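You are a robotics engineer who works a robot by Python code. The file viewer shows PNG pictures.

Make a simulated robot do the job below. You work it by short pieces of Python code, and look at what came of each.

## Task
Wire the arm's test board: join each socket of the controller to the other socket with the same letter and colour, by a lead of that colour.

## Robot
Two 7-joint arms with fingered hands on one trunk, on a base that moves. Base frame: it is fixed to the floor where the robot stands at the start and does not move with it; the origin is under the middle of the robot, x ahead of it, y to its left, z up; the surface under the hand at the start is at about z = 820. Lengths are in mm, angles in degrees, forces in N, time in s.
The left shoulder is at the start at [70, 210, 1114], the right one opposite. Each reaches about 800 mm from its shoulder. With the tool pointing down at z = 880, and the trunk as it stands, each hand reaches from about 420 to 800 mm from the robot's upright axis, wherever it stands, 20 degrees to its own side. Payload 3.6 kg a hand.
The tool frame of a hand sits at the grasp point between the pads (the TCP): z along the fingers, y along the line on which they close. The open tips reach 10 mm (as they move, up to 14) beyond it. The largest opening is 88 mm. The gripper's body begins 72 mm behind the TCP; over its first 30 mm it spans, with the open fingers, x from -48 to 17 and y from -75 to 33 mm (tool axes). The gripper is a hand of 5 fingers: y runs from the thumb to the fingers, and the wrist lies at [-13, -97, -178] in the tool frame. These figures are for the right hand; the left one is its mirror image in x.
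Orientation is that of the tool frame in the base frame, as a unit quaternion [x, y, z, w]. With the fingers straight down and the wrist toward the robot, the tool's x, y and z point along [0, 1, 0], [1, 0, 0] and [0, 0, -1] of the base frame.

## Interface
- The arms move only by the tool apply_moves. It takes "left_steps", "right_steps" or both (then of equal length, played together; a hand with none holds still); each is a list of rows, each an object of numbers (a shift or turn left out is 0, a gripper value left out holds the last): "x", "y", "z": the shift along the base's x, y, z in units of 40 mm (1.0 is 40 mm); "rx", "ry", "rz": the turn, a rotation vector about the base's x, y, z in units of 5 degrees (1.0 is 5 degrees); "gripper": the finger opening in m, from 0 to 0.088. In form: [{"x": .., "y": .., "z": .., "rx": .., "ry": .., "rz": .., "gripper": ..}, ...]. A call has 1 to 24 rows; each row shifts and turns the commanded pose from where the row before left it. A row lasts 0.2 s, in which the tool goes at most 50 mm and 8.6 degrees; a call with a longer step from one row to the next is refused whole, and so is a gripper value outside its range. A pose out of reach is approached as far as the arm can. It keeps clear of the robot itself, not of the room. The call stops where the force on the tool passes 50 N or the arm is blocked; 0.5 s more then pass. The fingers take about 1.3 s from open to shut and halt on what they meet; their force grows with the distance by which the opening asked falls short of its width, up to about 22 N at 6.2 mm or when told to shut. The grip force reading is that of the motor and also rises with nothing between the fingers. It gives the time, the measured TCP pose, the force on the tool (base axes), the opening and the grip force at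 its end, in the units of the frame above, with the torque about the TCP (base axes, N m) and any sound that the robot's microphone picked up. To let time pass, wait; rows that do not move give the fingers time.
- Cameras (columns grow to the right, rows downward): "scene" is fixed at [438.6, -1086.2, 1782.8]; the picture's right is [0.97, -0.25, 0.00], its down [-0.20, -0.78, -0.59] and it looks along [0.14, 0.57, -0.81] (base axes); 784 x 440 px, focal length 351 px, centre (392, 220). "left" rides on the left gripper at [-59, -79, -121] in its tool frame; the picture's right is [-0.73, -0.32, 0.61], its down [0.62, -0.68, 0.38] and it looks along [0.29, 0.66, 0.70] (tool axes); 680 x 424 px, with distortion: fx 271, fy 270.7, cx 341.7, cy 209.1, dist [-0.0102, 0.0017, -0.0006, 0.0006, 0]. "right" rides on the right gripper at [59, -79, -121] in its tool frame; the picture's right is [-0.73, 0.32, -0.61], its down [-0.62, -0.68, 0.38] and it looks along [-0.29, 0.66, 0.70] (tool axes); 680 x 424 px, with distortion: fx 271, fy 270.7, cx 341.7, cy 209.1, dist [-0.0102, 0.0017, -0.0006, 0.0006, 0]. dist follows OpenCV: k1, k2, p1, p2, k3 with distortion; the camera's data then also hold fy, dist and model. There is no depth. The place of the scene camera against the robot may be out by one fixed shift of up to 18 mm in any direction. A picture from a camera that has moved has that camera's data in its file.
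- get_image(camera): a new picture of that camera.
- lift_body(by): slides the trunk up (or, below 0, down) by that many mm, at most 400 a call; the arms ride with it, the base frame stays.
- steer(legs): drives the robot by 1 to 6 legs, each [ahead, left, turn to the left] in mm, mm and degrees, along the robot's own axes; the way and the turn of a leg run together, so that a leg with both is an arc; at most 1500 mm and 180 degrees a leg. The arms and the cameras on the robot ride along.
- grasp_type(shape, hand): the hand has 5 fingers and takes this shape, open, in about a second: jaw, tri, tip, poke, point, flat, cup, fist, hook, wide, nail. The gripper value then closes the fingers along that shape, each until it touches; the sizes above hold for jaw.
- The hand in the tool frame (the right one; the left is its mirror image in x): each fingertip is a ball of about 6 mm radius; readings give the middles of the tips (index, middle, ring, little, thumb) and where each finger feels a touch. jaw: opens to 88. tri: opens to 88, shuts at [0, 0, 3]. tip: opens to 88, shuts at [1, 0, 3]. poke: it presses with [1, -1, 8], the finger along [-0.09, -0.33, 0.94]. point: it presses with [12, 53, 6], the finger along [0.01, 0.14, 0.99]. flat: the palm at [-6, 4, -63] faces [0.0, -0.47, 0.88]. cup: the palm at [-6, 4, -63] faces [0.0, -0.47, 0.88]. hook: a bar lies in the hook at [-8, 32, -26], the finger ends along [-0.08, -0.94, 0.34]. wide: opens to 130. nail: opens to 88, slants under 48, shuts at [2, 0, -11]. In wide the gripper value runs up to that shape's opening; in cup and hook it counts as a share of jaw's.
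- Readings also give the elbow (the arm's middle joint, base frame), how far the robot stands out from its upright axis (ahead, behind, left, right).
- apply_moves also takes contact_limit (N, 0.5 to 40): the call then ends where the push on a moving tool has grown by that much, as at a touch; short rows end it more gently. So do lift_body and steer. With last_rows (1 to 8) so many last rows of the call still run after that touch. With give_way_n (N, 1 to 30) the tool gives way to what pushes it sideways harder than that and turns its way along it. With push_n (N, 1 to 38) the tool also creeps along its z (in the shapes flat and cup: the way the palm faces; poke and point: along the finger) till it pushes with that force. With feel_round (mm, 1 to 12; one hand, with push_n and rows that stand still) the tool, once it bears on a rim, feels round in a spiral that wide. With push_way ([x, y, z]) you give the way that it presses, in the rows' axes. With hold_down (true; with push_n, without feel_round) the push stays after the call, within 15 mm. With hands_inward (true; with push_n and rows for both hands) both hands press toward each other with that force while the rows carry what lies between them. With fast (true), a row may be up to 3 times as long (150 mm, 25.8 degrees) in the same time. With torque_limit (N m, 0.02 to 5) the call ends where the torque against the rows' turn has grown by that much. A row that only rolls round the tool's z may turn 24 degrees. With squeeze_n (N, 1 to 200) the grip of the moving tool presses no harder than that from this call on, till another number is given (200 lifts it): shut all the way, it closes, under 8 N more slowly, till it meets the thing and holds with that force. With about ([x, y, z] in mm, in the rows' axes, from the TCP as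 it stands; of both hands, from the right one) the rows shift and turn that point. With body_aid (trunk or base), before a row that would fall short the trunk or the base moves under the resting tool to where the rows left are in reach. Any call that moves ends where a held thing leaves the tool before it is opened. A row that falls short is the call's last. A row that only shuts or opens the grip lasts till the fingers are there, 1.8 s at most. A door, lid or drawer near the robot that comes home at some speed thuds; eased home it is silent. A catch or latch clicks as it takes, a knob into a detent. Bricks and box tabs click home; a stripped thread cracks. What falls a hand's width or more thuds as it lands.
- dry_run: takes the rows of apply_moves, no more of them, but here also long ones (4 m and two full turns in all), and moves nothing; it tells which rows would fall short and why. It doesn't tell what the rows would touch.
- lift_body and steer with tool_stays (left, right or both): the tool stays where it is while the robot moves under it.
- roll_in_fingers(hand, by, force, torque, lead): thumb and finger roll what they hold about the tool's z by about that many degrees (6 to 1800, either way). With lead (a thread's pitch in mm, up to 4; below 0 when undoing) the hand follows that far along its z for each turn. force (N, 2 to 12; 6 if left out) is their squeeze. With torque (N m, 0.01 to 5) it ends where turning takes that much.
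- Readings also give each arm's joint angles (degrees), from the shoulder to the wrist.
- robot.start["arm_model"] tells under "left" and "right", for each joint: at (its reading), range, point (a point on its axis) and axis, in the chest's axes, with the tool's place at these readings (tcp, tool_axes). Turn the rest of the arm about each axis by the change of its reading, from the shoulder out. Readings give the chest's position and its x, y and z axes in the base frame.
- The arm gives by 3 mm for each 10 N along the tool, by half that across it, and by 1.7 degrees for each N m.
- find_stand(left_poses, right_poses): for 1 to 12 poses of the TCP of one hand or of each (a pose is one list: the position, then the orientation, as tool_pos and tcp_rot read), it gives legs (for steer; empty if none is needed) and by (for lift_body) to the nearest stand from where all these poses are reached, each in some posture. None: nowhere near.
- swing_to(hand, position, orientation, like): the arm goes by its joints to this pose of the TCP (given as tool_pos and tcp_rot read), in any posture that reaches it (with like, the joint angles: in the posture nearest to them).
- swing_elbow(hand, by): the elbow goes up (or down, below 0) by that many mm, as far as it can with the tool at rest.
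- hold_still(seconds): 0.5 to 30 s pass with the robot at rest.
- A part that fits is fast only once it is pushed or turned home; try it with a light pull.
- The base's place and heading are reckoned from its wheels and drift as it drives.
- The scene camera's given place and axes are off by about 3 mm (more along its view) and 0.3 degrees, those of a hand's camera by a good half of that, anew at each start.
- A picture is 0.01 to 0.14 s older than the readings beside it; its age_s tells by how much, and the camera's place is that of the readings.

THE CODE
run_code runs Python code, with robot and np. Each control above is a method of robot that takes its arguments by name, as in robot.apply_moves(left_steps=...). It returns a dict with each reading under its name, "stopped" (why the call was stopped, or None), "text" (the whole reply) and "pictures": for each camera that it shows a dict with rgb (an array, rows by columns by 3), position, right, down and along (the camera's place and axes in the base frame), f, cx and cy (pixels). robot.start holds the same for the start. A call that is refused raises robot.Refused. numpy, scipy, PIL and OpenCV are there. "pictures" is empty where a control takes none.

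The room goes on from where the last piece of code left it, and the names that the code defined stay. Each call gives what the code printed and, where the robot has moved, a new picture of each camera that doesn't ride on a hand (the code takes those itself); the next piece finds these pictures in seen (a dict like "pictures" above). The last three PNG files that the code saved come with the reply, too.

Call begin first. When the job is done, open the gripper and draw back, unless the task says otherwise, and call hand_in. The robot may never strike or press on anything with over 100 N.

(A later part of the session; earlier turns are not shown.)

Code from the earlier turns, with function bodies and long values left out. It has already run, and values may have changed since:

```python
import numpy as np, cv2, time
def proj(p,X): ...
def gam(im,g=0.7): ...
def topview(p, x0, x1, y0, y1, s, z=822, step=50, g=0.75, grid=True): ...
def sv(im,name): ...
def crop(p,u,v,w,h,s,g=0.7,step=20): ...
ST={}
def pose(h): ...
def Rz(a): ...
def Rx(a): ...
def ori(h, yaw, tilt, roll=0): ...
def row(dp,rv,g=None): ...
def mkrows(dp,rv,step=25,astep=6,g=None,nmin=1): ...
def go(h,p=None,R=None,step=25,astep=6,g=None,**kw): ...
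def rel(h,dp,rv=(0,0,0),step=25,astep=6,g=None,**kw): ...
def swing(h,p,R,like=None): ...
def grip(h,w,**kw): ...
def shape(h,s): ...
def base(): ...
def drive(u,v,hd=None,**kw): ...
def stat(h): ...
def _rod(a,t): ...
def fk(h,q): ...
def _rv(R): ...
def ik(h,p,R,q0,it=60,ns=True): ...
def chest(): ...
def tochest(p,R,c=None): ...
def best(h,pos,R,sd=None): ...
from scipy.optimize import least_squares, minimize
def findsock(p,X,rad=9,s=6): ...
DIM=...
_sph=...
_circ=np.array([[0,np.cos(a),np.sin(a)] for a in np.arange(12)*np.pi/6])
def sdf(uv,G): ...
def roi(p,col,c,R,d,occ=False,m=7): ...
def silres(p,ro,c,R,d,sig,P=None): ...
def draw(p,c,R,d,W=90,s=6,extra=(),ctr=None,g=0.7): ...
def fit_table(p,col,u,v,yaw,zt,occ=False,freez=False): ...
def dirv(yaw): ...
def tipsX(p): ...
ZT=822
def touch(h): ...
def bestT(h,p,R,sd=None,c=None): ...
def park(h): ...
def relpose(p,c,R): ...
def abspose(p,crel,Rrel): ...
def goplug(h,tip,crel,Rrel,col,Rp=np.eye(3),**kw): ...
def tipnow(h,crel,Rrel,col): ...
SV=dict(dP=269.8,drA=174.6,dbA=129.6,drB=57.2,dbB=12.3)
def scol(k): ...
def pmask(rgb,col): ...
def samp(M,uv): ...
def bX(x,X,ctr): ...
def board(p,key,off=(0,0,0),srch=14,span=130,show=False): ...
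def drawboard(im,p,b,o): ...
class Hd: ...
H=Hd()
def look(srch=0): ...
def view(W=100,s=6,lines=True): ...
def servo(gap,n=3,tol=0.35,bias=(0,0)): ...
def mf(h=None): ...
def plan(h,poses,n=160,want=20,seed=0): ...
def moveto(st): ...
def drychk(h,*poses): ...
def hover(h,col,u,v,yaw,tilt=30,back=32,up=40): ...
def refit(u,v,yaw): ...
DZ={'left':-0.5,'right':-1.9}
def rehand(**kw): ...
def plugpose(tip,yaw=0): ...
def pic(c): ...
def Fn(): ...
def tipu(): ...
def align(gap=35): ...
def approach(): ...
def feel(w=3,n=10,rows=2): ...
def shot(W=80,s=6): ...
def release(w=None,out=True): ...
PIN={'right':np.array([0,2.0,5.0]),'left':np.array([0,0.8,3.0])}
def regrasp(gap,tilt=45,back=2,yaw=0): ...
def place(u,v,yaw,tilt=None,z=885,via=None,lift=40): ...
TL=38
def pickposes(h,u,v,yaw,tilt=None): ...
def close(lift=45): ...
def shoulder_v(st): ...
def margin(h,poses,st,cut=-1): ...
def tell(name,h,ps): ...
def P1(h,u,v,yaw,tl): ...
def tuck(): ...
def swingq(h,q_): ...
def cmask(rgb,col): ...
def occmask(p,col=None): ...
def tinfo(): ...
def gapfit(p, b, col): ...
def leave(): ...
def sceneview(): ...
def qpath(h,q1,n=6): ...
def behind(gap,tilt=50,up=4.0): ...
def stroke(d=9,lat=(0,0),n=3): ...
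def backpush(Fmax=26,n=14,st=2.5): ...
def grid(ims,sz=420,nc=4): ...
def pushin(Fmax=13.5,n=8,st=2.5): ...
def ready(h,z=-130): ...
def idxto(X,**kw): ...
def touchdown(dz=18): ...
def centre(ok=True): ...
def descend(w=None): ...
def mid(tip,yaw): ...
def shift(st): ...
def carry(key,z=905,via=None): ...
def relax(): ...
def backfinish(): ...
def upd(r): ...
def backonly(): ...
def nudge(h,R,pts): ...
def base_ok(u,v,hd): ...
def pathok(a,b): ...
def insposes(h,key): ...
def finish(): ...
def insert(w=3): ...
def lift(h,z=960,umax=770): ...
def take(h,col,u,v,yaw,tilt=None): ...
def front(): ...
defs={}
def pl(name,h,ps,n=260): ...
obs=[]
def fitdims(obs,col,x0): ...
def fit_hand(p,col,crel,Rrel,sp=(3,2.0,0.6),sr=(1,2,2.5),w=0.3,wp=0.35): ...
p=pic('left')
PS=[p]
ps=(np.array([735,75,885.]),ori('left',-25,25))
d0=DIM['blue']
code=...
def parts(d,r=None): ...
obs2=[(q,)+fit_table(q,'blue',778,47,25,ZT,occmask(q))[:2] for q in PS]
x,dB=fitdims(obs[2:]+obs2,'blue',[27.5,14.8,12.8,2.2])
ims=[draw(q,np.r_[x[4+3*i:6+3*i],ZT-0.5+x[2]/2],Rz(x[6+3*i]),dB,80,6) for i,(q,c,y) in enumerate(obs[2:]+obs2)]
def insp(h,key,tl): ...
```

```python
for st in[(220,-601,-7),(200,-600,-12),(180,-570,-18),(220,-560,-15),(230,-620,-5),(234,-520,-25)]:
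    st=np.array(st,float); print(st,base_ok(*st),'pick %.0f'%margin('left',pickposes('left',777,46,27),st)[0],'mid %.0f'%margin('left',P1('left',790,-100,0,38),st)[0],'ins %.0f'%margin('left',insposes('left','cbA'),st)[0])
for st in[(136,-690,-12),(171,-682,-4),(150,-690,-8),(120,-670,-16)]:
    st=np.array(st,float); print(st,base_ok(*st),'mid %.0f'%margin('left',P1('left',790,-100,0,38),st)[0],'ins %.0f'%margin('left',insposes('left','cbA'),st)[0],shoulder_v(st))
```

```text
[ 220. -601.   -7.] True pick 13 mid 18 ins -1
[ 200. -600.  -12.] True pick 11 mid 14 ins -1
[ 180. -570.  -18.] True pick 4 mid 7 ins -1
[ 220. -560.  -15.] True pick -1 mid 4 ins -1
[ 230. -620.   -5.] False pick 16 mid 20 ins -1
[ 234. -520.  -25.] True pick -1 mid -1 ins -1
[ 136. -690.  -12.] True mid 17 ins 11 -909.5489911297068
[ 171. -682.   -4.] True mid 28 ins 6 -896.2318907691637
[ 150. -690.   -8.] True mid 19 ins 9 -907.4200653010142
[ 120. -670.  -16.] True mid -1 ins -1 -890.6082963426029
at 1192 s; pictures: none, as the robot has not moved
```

```python
lift('left',940); moveto((218,-601,-7))
ok=take('left','blue',777,46,27); print(ok)
if ok: sv(grid([H.im]+H.pk+[H.im3],500),'a.png')
```

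```text
base [ 218.9 -603.9   -6.7]
  plug [773.66  44.14 828.4 ] yaw 25.1 e 0.15
left p [749.11  31.61 870.  ] yaw 26.8 tilt 38.1 F [-0.49 -0.41 -1.  ] w 27.4 ff 0.1 q [40.6, 74.5, -66.4, 73.2, 28.4, -67.2, 159.5] elb [ 425.44 -119.51 1138.  ]
  down: touch True tips z 828.0 828.8 plug-pinch [ 4.7   1.5  -1.02] dyaw 1.6 e 0.14
  down: touch True tips z 827.9 828.3 plug-pinch [ 4.81 -0.27 -0.62] dyaw 3.6 e 0.17
  down: touch True tips z 828.6 828.2 plug-pinch [ 4.58 -1.06 -0.3 ] dyaw 5.2 e 0.18
  down: touch True tips z 828.1 828.5 plug-pinch [ 3.67 -0.14 -0.65] dyaw 5.6 e 0.18
  shut: w 6.4 ff 21.9 21.9 [[-1.6, 5.3, 3.0], None, None, None, [1.3, -9.9, 1.9]]
STOPPED stopped in row 6 (left hand): the held thing left the tool; the commanded pose is now the measured one
  in-hand change [-9.59  0.14 -0.24 -0.01  1.99  0.22] w 0.1
  crel [5.21 2.97 1.04] ff 0.1
True
at 1214 s; pictures: scene, a.png
```

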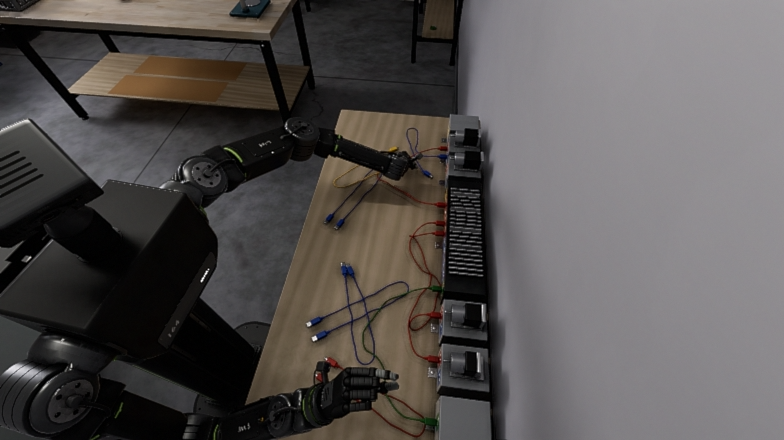

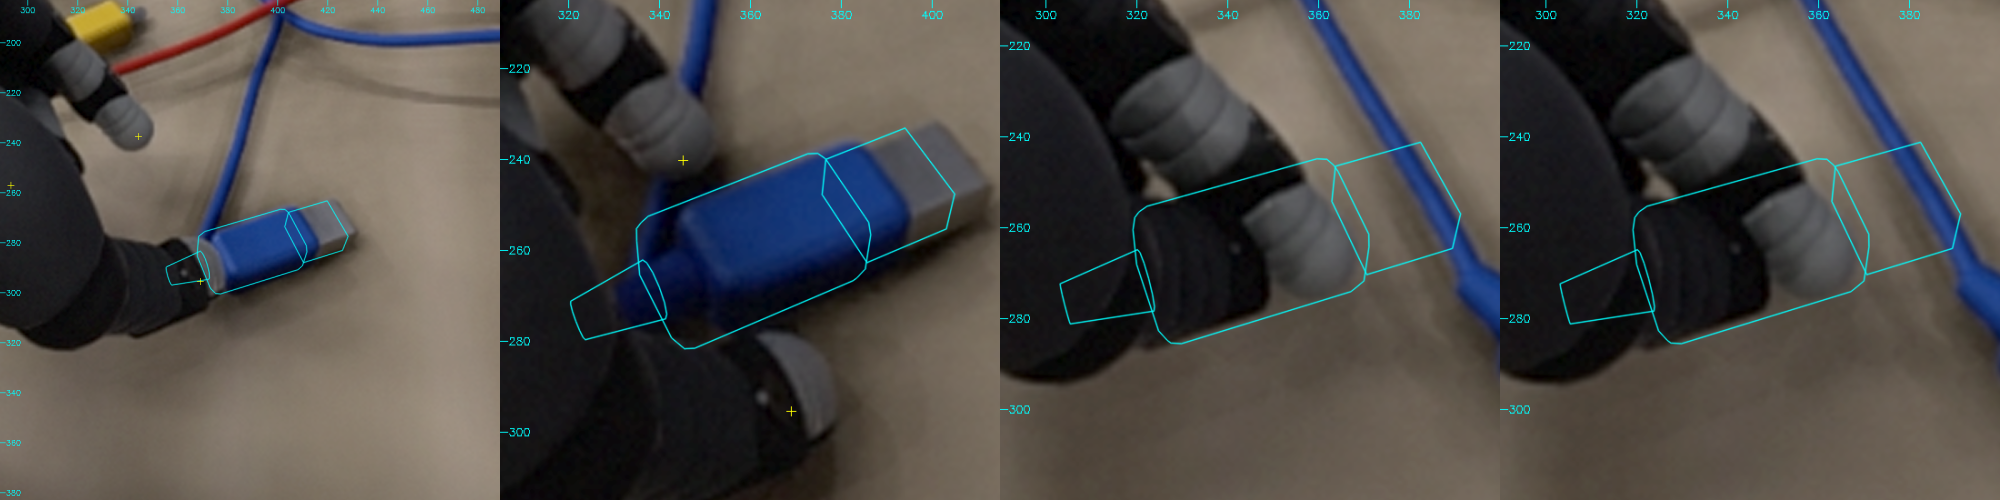

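```python
grip('left',28); stat('left'); print(np.array(ST['left_fingertips'])[[0,4]])
code='''
def silres(p,ro,c,R,d,sig,P=None,strict=False):
    G,M,w=ro; P=P or parts(d); s=[sdf(proj(p,x@R.T+c),G) for x in P]
    sd=np.minimum(np.minimum(s[0],s[1]),s[2]); pr=1/(1+np.exp(np.clip(sd/sig,-30,30)))
    k=np.clip(s[3]/1.0,0,1)
    if strict: k=np.maximum(k,np.clip((s[0]+0.5)/1.0,0,1))
    return (pr-M)*w*k
def fit_table(p,col,u,v,yaw,zt,occ=False,freez=False):
    d=DIM[col]; P=parts(d); best=None
    for da in(0,6):
        x=np.array([u,v,yaw,zt+d['H']/2],float); x[:2]+=da*dirv(yaw)[:2]; z0=x[3]
        for sig,m in((2.5,14),(1.0,8),(0.45,5)):
            ro=roi(p,col,x[[0,1,3]],Rz(x[2]),d,occ,m)
            f=lambda x: np.r_[silres(p,ro,x[[0,1,3]],Rz(x[2]),d,sig,P,True),(x[3]-z0)*(0.01 if freez else 30)]
            s=least_squares(f,x,diff_step=None,x_scale=[1,1,3,1],max_nfev=25); x=s.x
        e=np.sqrt(np.mean(s.fun**2))
        if best is None or e<best[2]: best=(x[[0,1,3]],x[2],e)
        if e<0.1: break
    return best
'''
exec(code); open('lib29.py','w').write(code); H.emax=0.2; DIM['blue']['nocab']=False
rel('left',(0,0,40))
ps=(np.array([750,70,925.]),ori('left',-20,25))
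if drychk('left',ps): go('left',*ps)
p=pic('left'); sv(gam(p['rgb'],0.8),'a.png'); sv(topview(p,660,900,-120,200,3.5,z=828),'b.png'); sv(sceneview(),'c.png')
```

```text
left p [778.91  43.83 859.8 ] yaw 25.4 tilt 38.1 F [-1.39  1.07 -0.8 ] w 28.8 ff 0.1 q [44.1, 68.1, -66.6, 61.0, 27.8, -61.8, 153.3] elb [ 449.16 -136.74 1118.1 ]
[[  1.1  19.5   3.3]
 [ -0.2 -21.5   2.8]]
at 1219 s; pictures: scene, a.png, b.png, c.png
```

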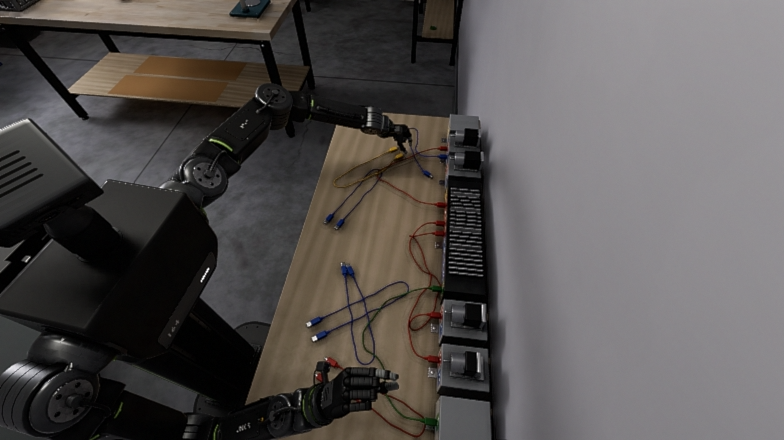

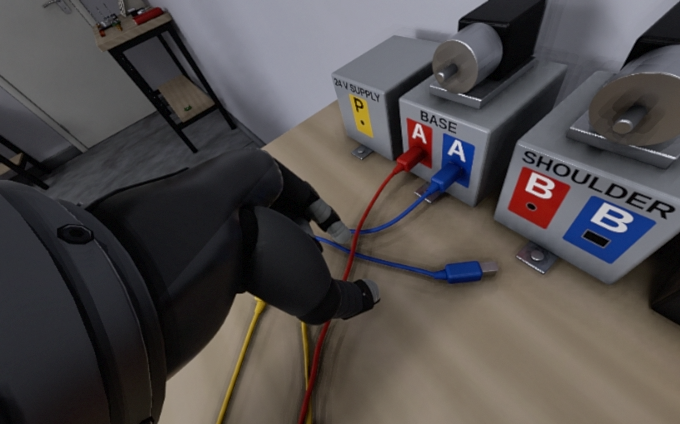

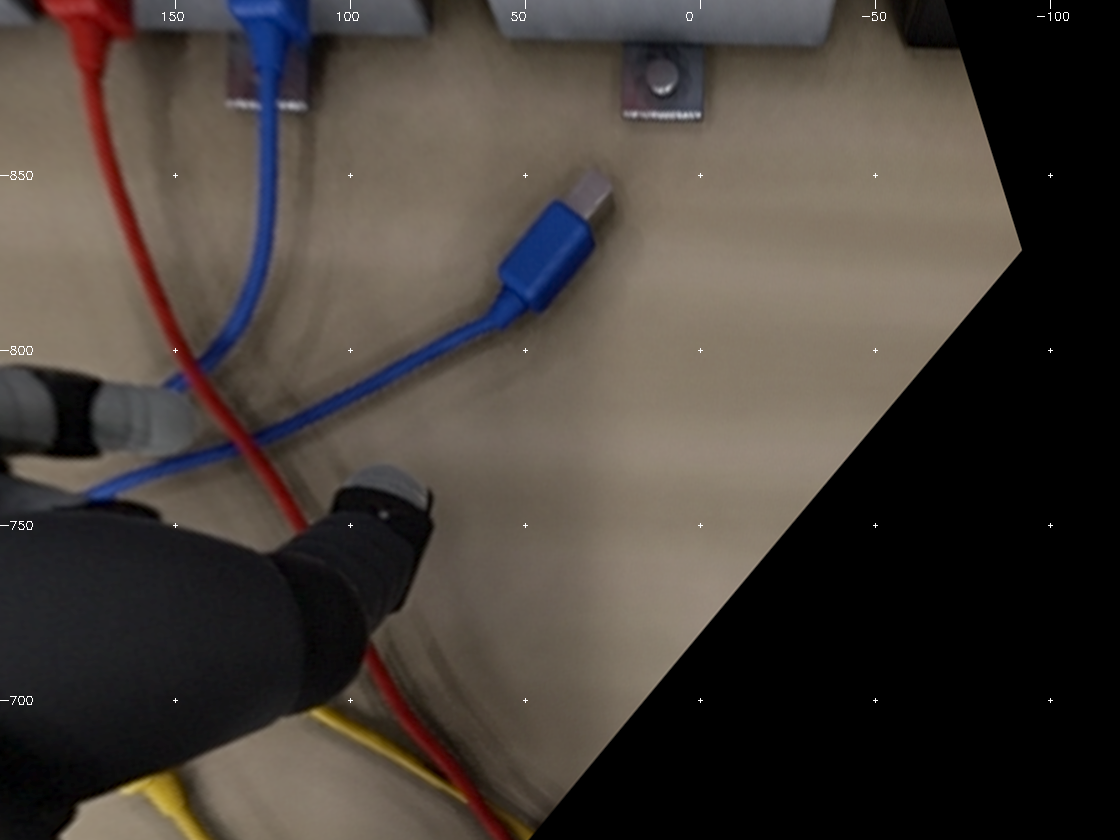

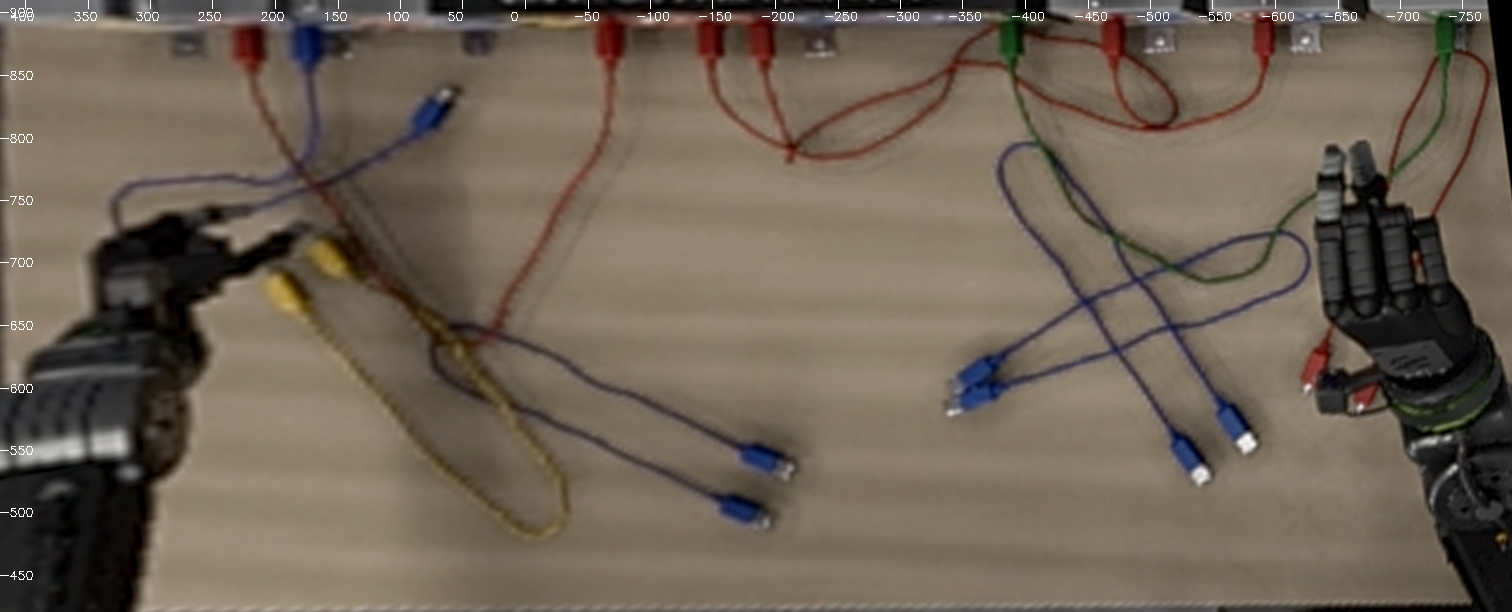

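```python
c,y,e=fit_table(p,'blue',827,44,-36,ZT,occmask(p)); print(c,y,e)
print(margin('left',pickposes('left',c[0],c[1],y),np.array(base()))[0])
code='''
def close(lift=45):
    h=H.h; d=DIM[H.col]; p=H.p
    grip(h,0); t=ST.get(h+'_touch'); f1=ST[h+'_finger_force']
    if f1<18:
        r=upd(robot.apply_moves(**{h+'_steps':mkrows((0,0,-6),(0,0,0),1.0)},contact_limit=4))
    print('  shut: w',ST[h+'_gripper_width'],'ff',f1,ST[h+'_finger_force'],t)
    if ST[h+'_gripper_width']<8.5:
        H.im3=shot2(); grip(h,d['W']+12); print('  too narrow, opened'); return False
    c=H.c2.copy(); c[2]=H.zt+DZ[h]+d['H']/2
    crel,Rrel=relpose(p,c,Rz(H.yaw)); crel[1]=PIN[h][1]
    rel(h,(0,0,lift),step=8)
    H.crel,H.Rrel=crel,Rrel; H.crel0,H.Rrel0=crel,Rrel
    rehand(sr=(1,4,3)); print('  crel',H.crel,'ff',ST[h+'_finger_force']); H.pheld=H.p; return True
def shot2():
    return crop(pic(H.h),325 if H.h=='right' else 358,260,110,110,5,g=0.6)[0]
def take(h,col,u,v,yaw,tilt=None,shut=True):
    H.im2=H.im3=None
    if not hover(h,col,u,v,yaw,tilt=tilt or TL): return False
    ok=not(np.hypot(H.c[0]-u,H.c[1]-v)>14 or abs(H.yaw-yaw)>14) and descend()
    if ok and shut: ok=close()
    H.pk=[H.im2,H.im3]; sv(grid([i for i in(H.im,H.im2,H.im3) if i is not None],550),'a.png')
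    return ok
'''
exec(code); open('lib30.py','w').write(code)
print(take('left','blue',c[0],c[1],y,shut=False))
```

```text
[826.22  43.72 828.4 ] -40.63149557847265 0.14303395772533642
-1
  DRY: left hand would fall short: row 2 (row 2: the arm is stretched; short by 29.0 mm and 0.0 degrees; the last pose is in reach with the trunk moved by -50.0 mm; with body_aid the robot looks for a place from which the rows are in reach)
False
at 1219 s; pictures: scene
```

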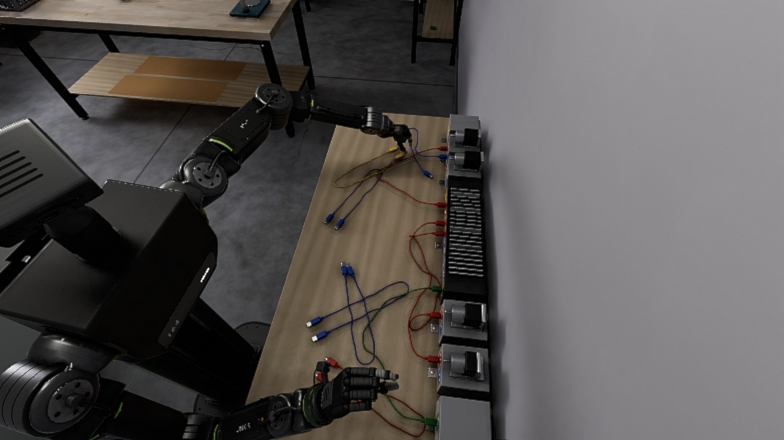

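```python
st=pl('pick','left',pickposes('left',c[0],c[1],y)+P1('left',800,-130,-15,38),300)
lift('left',940); moveto(st)
print(take('left','blue',c[0],c[1],y,shut=False))
```

```text
pick left [ 270. -552.   -4.] m 20 True
STOPPED stopped in leg 1: the robot was blocked (the scanner: something stands in the base's way); the commanded pose is now the measured one
  base [ 253.2 -566.6   -7. ]
  plug [828.37  43.25 828.4 ] yaw -38.1 e 0.10
left p [802.57  62.12 869.  ] yaw -40.6 tilt 37.8 F [-0.17  0.15  0.7 ] w 27.0 ff 0.1 q [27.4, 78.1, -57.4, 50.3, 152.9, -17.3, -9.3] elb [ 429.7   -81.32 1142.7 ]
  down: touch True tips z 827.7 829.2 plug-pinch [-0.11 -0.19  0.25] dyaw -0.2 e 0.05
True
at 1231 s; pictures: scene, a.png
```

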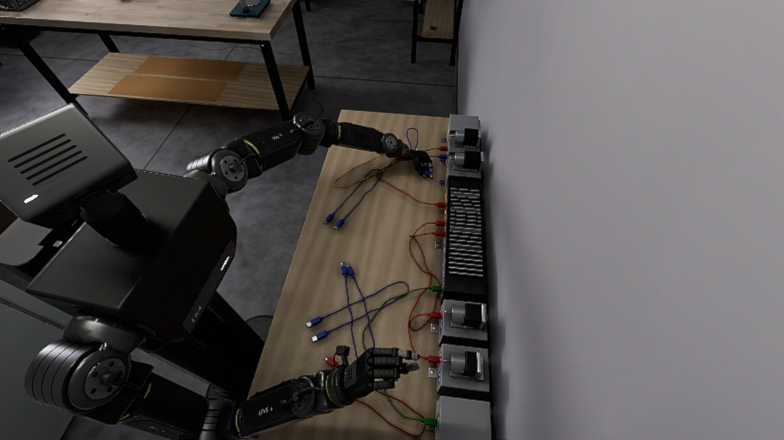

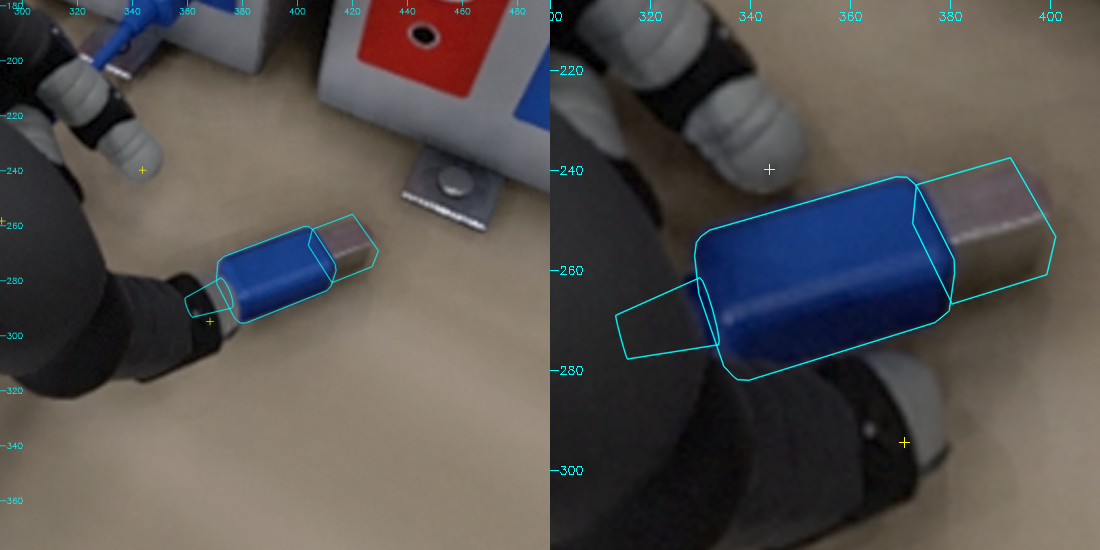

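```python
d0=DIM['blue']; dS_=dict(d0,W=d0['H'],H=d0['W'],pw=8,ph=12)
def fitside(p,u,v,yaw):
    d0=DIM['blue']; DIM['blue']=dict(d0,W=d0['H'],H=d0['W'],pw=8,ph=12)
    try: r=fit_table(p,'blue',u,v,yaw,ZT+DZ[p['cam']],occmask(p))
    finally: DIM['blue']=d0
    return r
p=H.p; ims=[]
c1,y1,e1=fitside(p,H.c2[0],H.c2[1],H.yaw2); print(c1,y1,e1); ims.append(draw(p,c1,Rz(y1),dS_,90,7,tipsX(p)))
ims.append(draw(p,H.c2,Rz(H.yaw2),d0,90,7))
rel('left',(0,0,24),step=8); p=pic('left'); c1,y1,e1=fitside(p,c1[0],c1[1],y1); print(c1,y1,e1); ims.append(draw(p,c1,Rz(y1),dS_,90,7,tipsX(p)))
sv(grid(ims,630),'a.png')
```

```text
[826.19  43.79 828.95] -39.20374902961545 0.03174805421397959
[825.87  42.85 828.95] -38.60115172862391 0.015227937173316322
at 1232 s; pictures: scene, a.png
```

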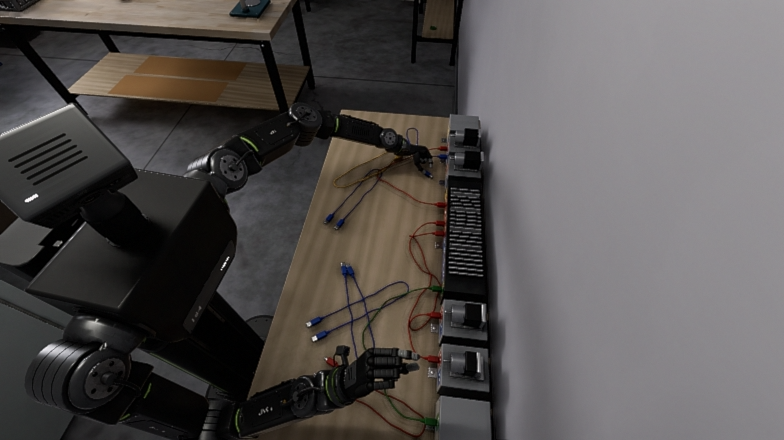

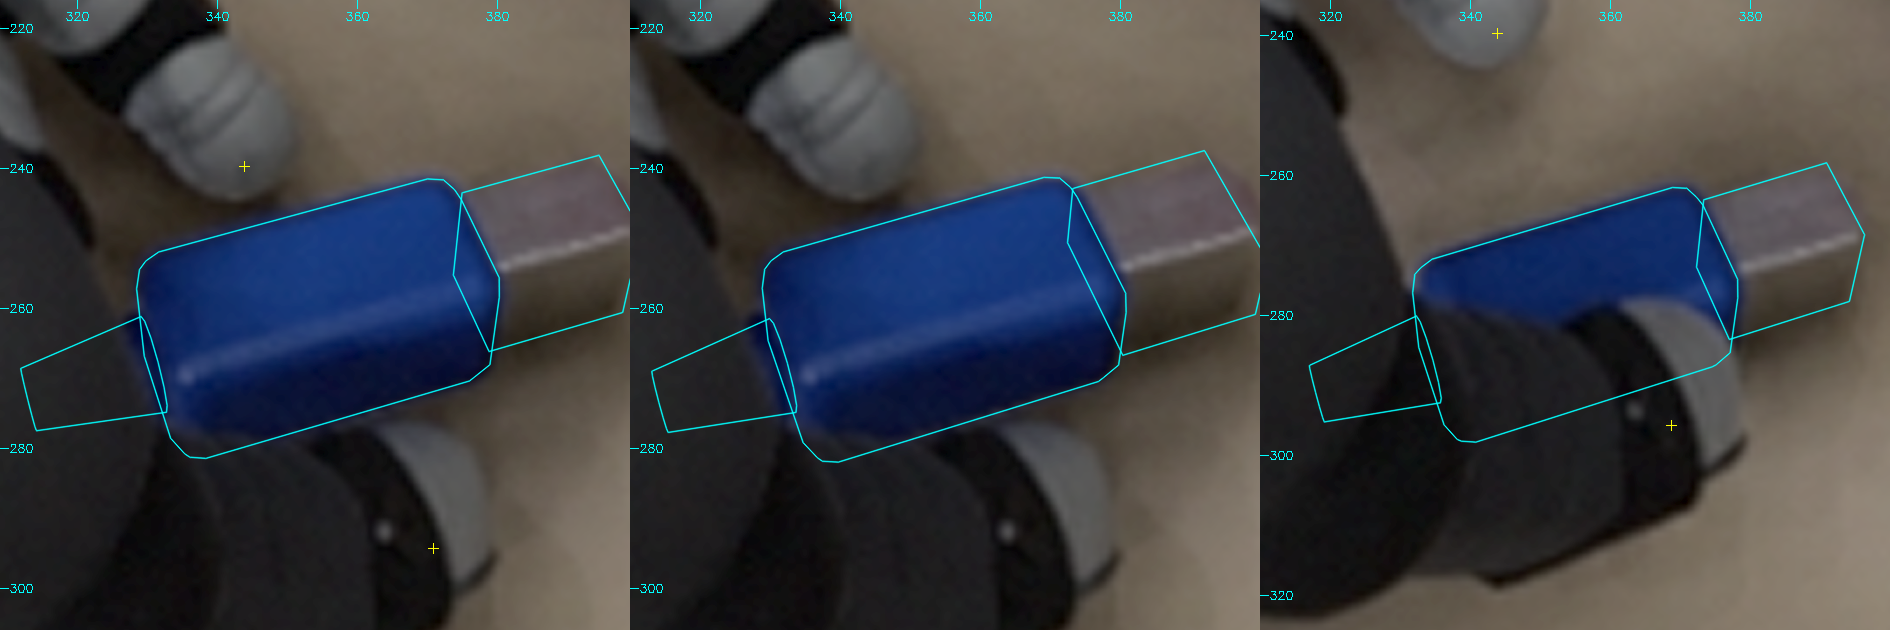

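```python
def idx(h):
    p0,R0=pose(h); return p0+R0@(np.array(ST[h+'_fingertips'])[0]+(PIN[h]-[0.5,0,3]))
h='left'; Ry_=Rz(y1); tgt=c1+Ry_@[-1,-2,0]; tgt[2]=ZT+15+6+7
grip(h,36)
for i in range(3):
    e=tgt-idx(h)
    if np.abs(e[:2]).max()<0.8: break
    rel(h,e*(1 if i==0 else 0.8),step=4)
print(Ry_.T@(idx(h)-c1))
H.F0=mf()
r=upd(robot.apply_moves(left_steps=mkrows((0,0,-12),(0,0,0),0.8),contact_limit=2))
p=pic(h); print(r['stopped'],Ry_.T@(idx(h)-c1),Fn()-H.F0, ST['left_touch'])
sv(draw(p,c1,Rz(y1),dS_,110,7,[idx(h)]),'a.png')
```

```text
[ 0.01 -2.32 21.49]
stopped in row 13 (left hand): the force on the tool changed by as much as was asked; the commanded pose now lies on the row's line, as far along as the tool got [-1.81 -1.85 13.15] [-0.4  -0.49  3.5 ] [[4.0, 25.4, 9.2], None, None, None, None]
Traceback (most recent call last):
  File "code141", line 13, in <module>
    sv(draw(p,c1,Rz(y1),dS_,110,7,[idx(h)]),'a.png')
       ~~~~^^^^^^^^^^^^^^^^^^^^^^^^^^^^^^^^
ValueError: too many values to unpack (expected 2)
at 1239 s; pictures: scene
```

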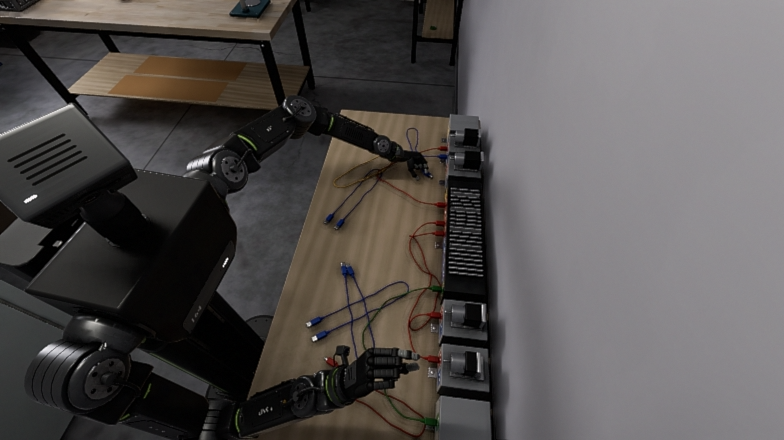

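```python
ims=[shot2()]
for d_ in(7,7,7):
    r=upd(robot.apply_moves(left_steps=mkrows(Ry_@[0,-d_,-0.2],(0,0,0),1.2)))
    print(Ry_.T@(idx(h)-c1),Fn()-H.F0, ST['left_touch'][0] if ST.get('left_touch') else None); ims.append(shot2())
sv(grid(ims,500),'a.png')
```

```text
[-1.4  -8.78 13.28] [-0.21  0.12  0.5 ] [4.5, 24.0, 8.9]
[  0.86 -16.67  13.18] [-0.84 -0.45  1.1 ] None
[ -1.21 -24.25  12.78] [-0.28  0.31  0.8 ] None
at 1244 s; pictures: scene, a.png
```

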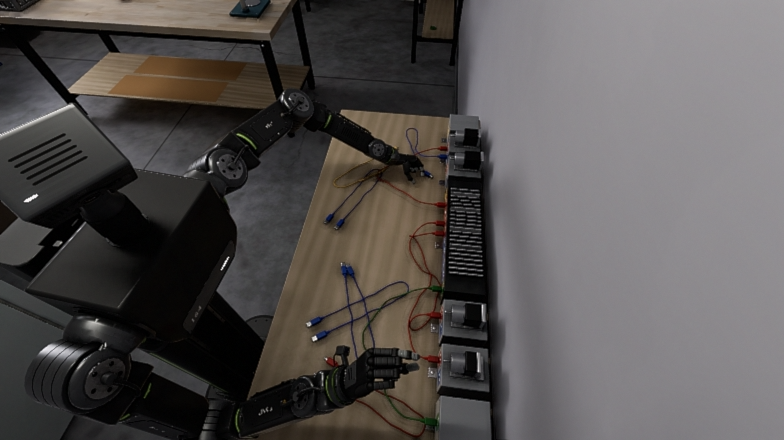

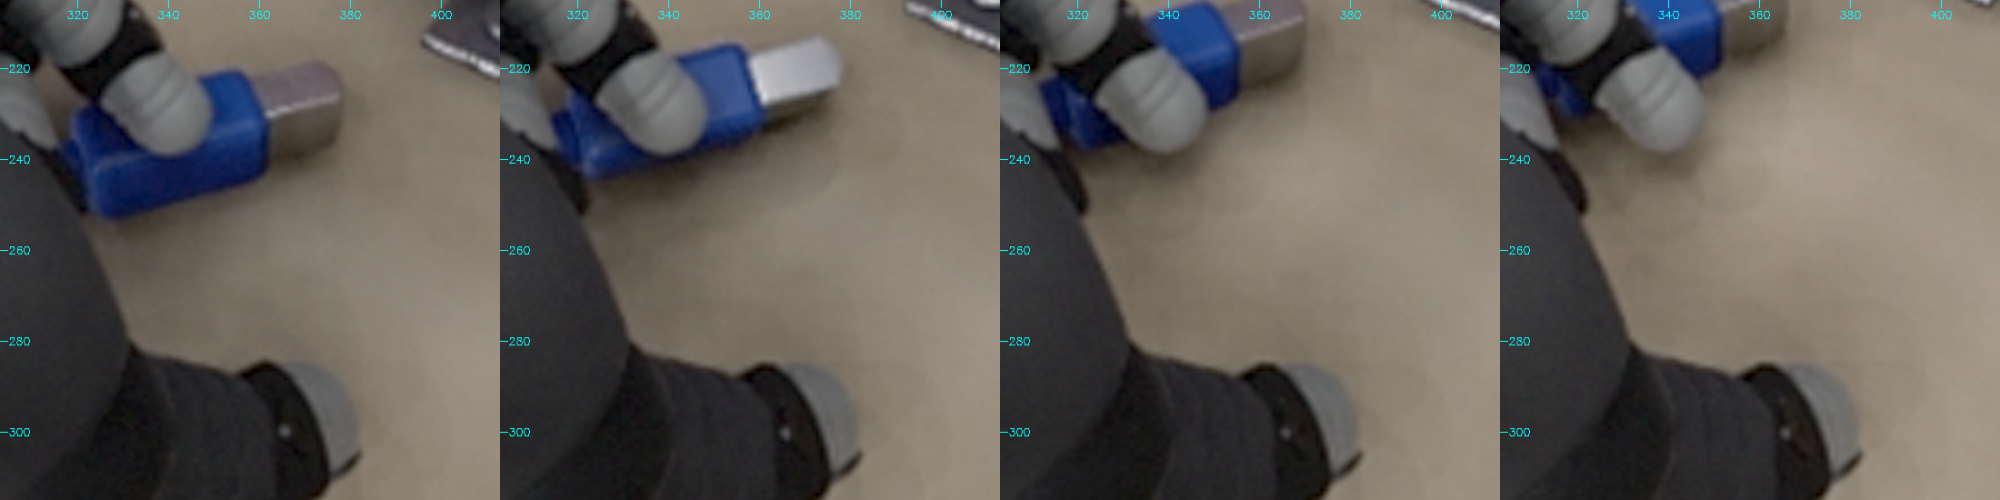

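```python
rel(h,(0,0,9),step=5)
rel(h,Ry_@[-12,30,6],step=8)
p=pic(h); c1,y1,e1=fitside(p,c1[0],c1[1],y1); print(c1,y1,e1); ims=[draw(p,c1,Rz(y1),dS_,110,5)]
Ry_=Rz(y1); tgt=c1+Ry_@[-1,1.0,0]; tgt[2]=ZT+15+6+6
for i in range(4):
    e=tgt-idx(h)
    if np.abs(e[:2]).max()<0.8: break
    rel(h,e*(1 if i==0 else 0.8),step=4)
H.F0=mf()
r=upd(robot.apply_moves(left_steps=mkrows((0,0,-12),(0,0,0),0.8),contact_limit=2))
print(bool(r['stopped']),Ry_.T@(idx(h)-c1),Fn()-H.F0); ims.append(shot2())
for d_ in(9,8):
    r=upd(robot.apply_moves(left_steps=mkrows(Ry_@[0,-d_,0],(0,0,0),0.8),push_n=3,push_way=[0,0,-1]))
    print(r['stopped'],Ry_.T@(idx(h)-c1),Fn()-H.F0); ims.append(shot2())
sv(grid(ims,500),'a.png')
```

```text
[826.61  43.24 828.95] -34.07320885997995 0.04836904138190798
True [-1.57  1.79 14.12] [ 0.28 -0.31  1.54]
None [ -0.55 -10.63  12.71] [-0.6  -2.16  4.14]
None [ -0.28 -18.19   9.94] [-0.48 -0.28 -0.56]
at 1257 s; pictures: scene, a.png
```

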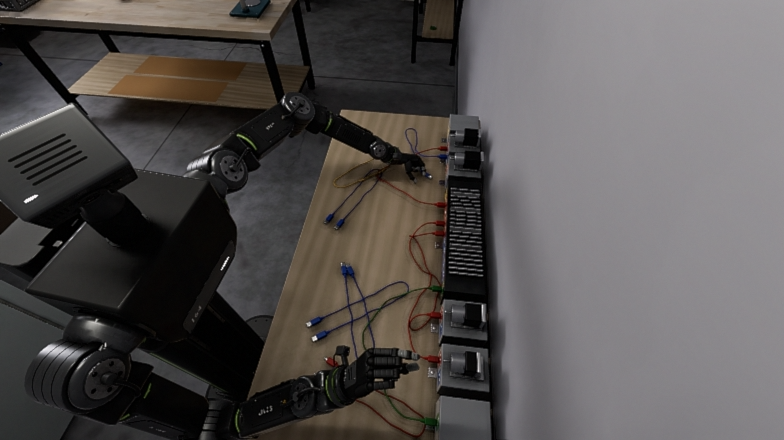

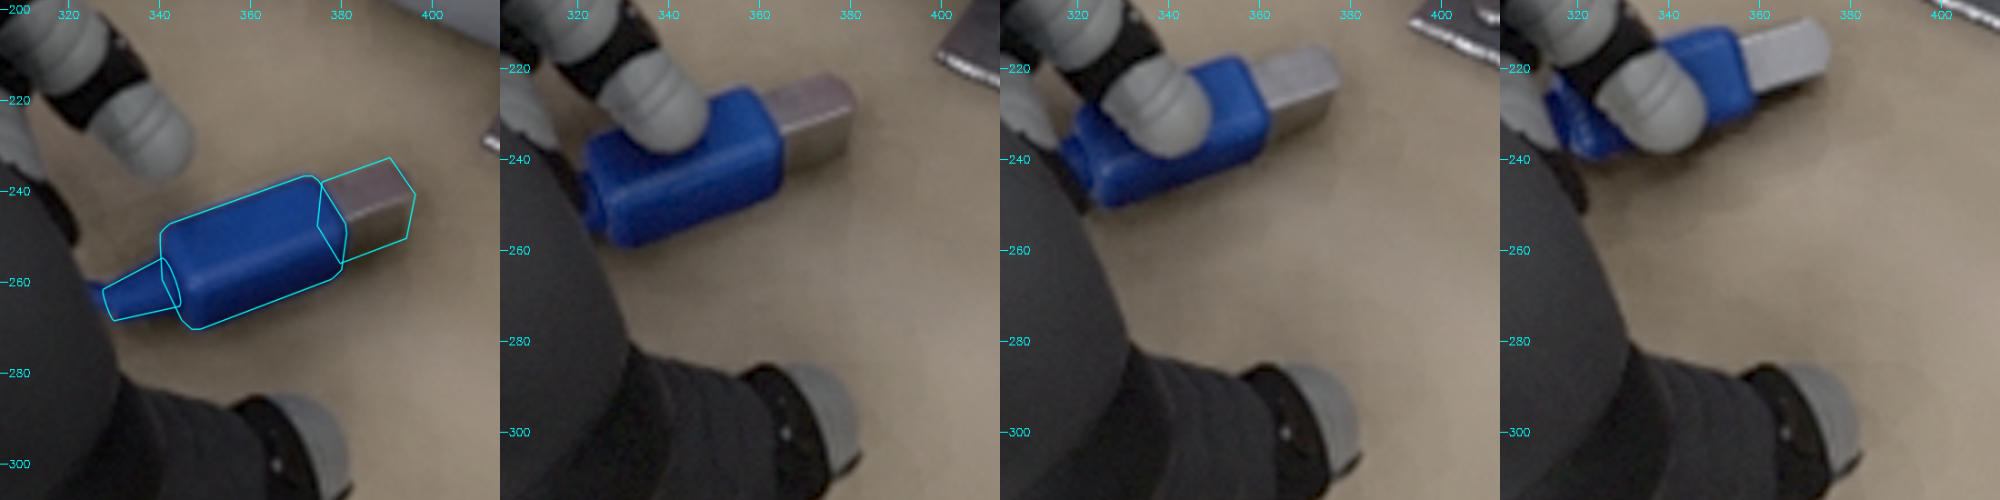

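```python
ims=[]
for d_ in((0,-1.5,-2.5),(0,-3,-2),(0,-4,-0.5)):
    r=upd(robot.apply_moves(left_steps=mkrows(Ry_@np.array(d_,float),(0,0,0),0.8),contact_limit=5))
    print(r['stopped'],Ry_.T@(idx(h)-c1),Fn()-H.F0,(ST.get('left_touch') or [None])[0]); ims.append(crop(pic(h),345,232,90,90,6,g=0.6)[0])
sv(grid(ims,540),'a.png')
```

```text
None [  0.28 -16.92   7.92] [ 0.45 -0.46  0.34] [3.9, 30.4, 4.3]
None [ -1.21 -20.95   5.84] [-0.63 -0.45  0.54] None
None [ -0.83 -24.03   4.46] [-0.45 -0.92  1.44] None
at 1261 s; pictures: scene, a.png
```

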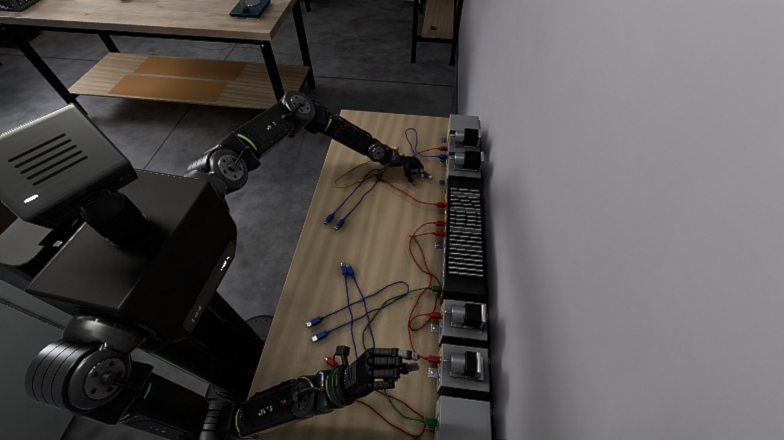

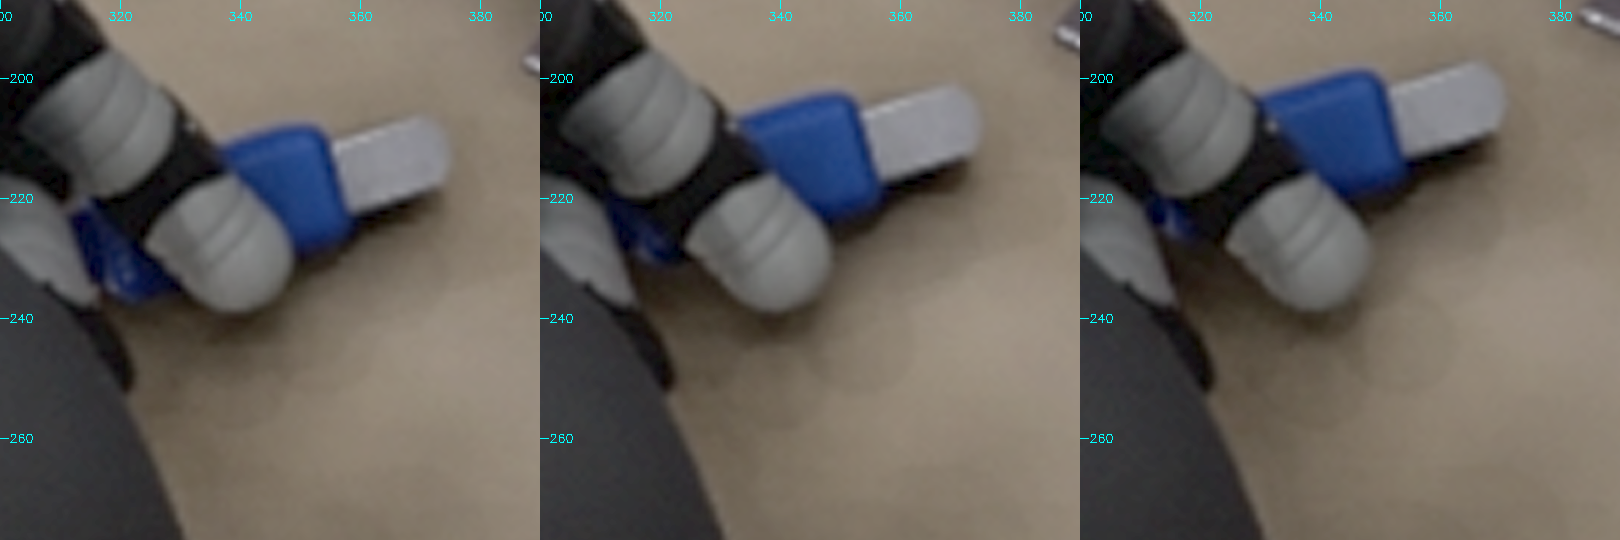

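```python
rel(h,Ry_@[0,-6,1],step=3); ims=[crop(pic(h),345,222,90,90,6,g=0.6)[0]]
rel(h,(0,0,22),step=6); rel(h,Ry_@[-14,22,4],step=8)
p=pic(h); ca,ya,ea=fitside(p,c1[0],c1[1],y1); cb,yb,eb=fit_table(p,'blue',c1[0],c1[1],y1,ZT,occmask(p)); print(ca,ya,ea,cb,yb,eb)
ims+=[draw(p,ca,Rz(ya),dS_,80,7),draw(p,cb,Rz(yb),DIM['blue'],80,7)]
sv(grid(ims,560),'a.png')
```

```text
[825.26  38.51 828.95] -38.48460147037555 0.1784937521750547 [825.78  38.79 828.4 ] -38.013366207571224 0.2042815315852836
at 1264 s; pictures: scene, a.png
```

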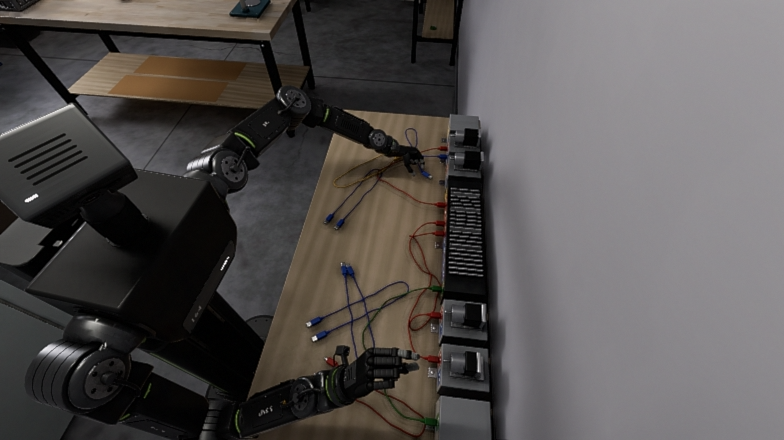

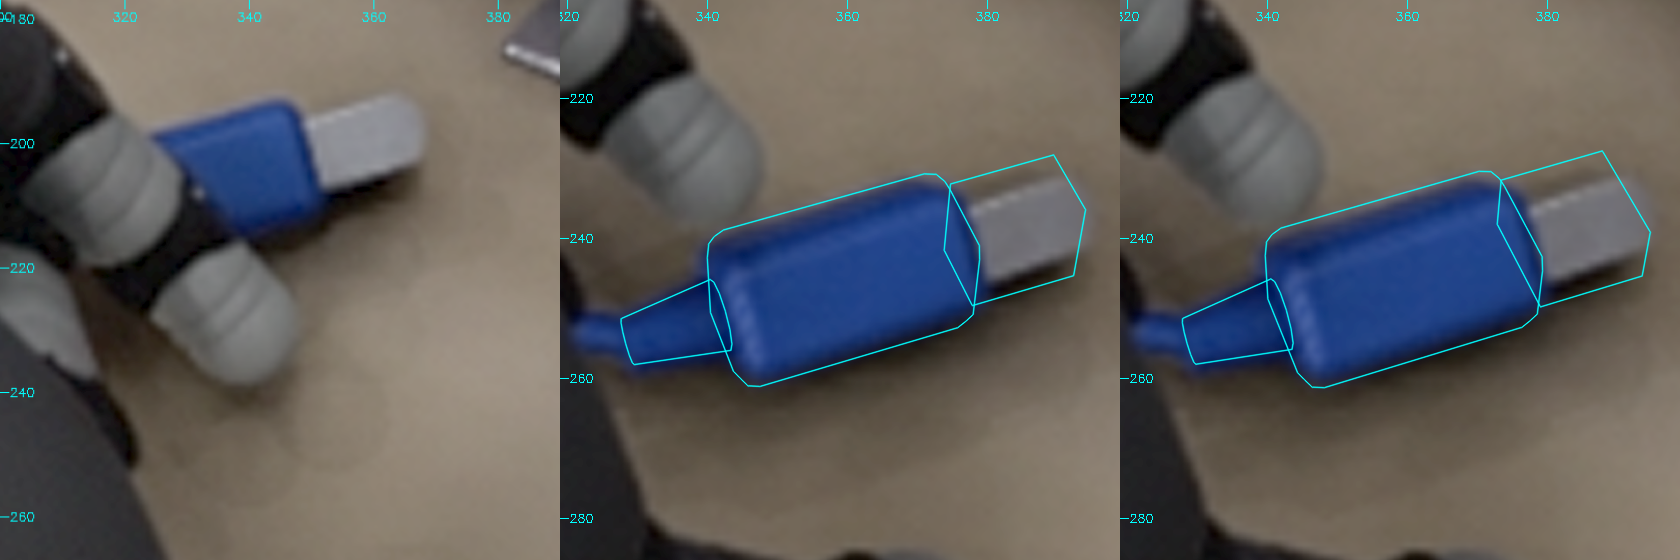

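```python
def fitroll(p,c,yaw,r0):
    d=DIM['blue']; P=parts(d); occ=occmask(p); x=np.array([c[0],c[1],yaw,r0],float)
    def un(x):
        a=np.radians(x[3]); z=ZT+DZ[p['cam']]+abs(np.sin(a))*(d['W']/2-d['r'])+abs(np.cos(a))*(d['H']/2-d['r'])+d['r']
        return np.array([x[0],x[1],z]),Rz(x[2])@Rx(x[3])
    for sig,m in((1.5,10),(0.45,5)):
        ro=roi(p,'blue',*un(x),d,occ,m); s=least_squares(lambda x:silres(p,ro,*un(x),d,sig,P,True),x,max_nfev=25); x=s.x
    return x,un(x),np.sqrt(np.mean(s.fun**2))
x,(c1,R1_),e1=fitroll(p,cb,yb,-45); print(x,c1,e1); y1=x[2]; ims=[draw(p,c1,R1_,DIM['blue'],80,7)]
Ry_=Rz(y1); tgt=c1+Ry_@[-1,0.5,0]; tgt[2]=ZT+18+6+6
for i in range(4):
    e=tgt-idx(h)
    if np.abs(e[:2]).max()<0.8: break
    rel(h,e*(1 if i==0 else 0.8),step=4)
H.F0=mf()
r=upd(robot.apply_moves(left_steps=mkrows((0,0,-14),(0,0,0),0.8),contact_limit=2.5))
print(bool(r['stopped']),Ry_.T@(idx(h)-c1),Fn()-H.F0); ims.append(crop(pic(h),345,232,90,90,6,g=0.6)[0])
for d_ in(6,5):
    r=upd(robot.apply_moves(left_steps=[row([0,0,0],[0,0,0])]*2+mkrows(Ry_@[0,-d_,0],(0,0,0),0.7),push_n=4,push_way=[0,0,-1]))
    print(r['stopped'],Ry_.T@(idx(h)-c1),Fn()-H.F0); ims.append(crop(pic(h),345,232,90,90,6,g=0.6)[0])
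sv(grid(ims,500),'a.png')
```

```text
[824.43  38.3  -37.66 -43.78] [824.43  38.3  830.28] 0.08040297751397141
True [-0.89 -1.86 10.46] [0.6  0.02 0.83]
None [-0.7  -5.21  9.01] [1.7  0.24 3.33]
None [ -2.38 -10.87  10.05] [0.63 0.78 2.83]
at 1275 s; pictures: scene, a.png
```

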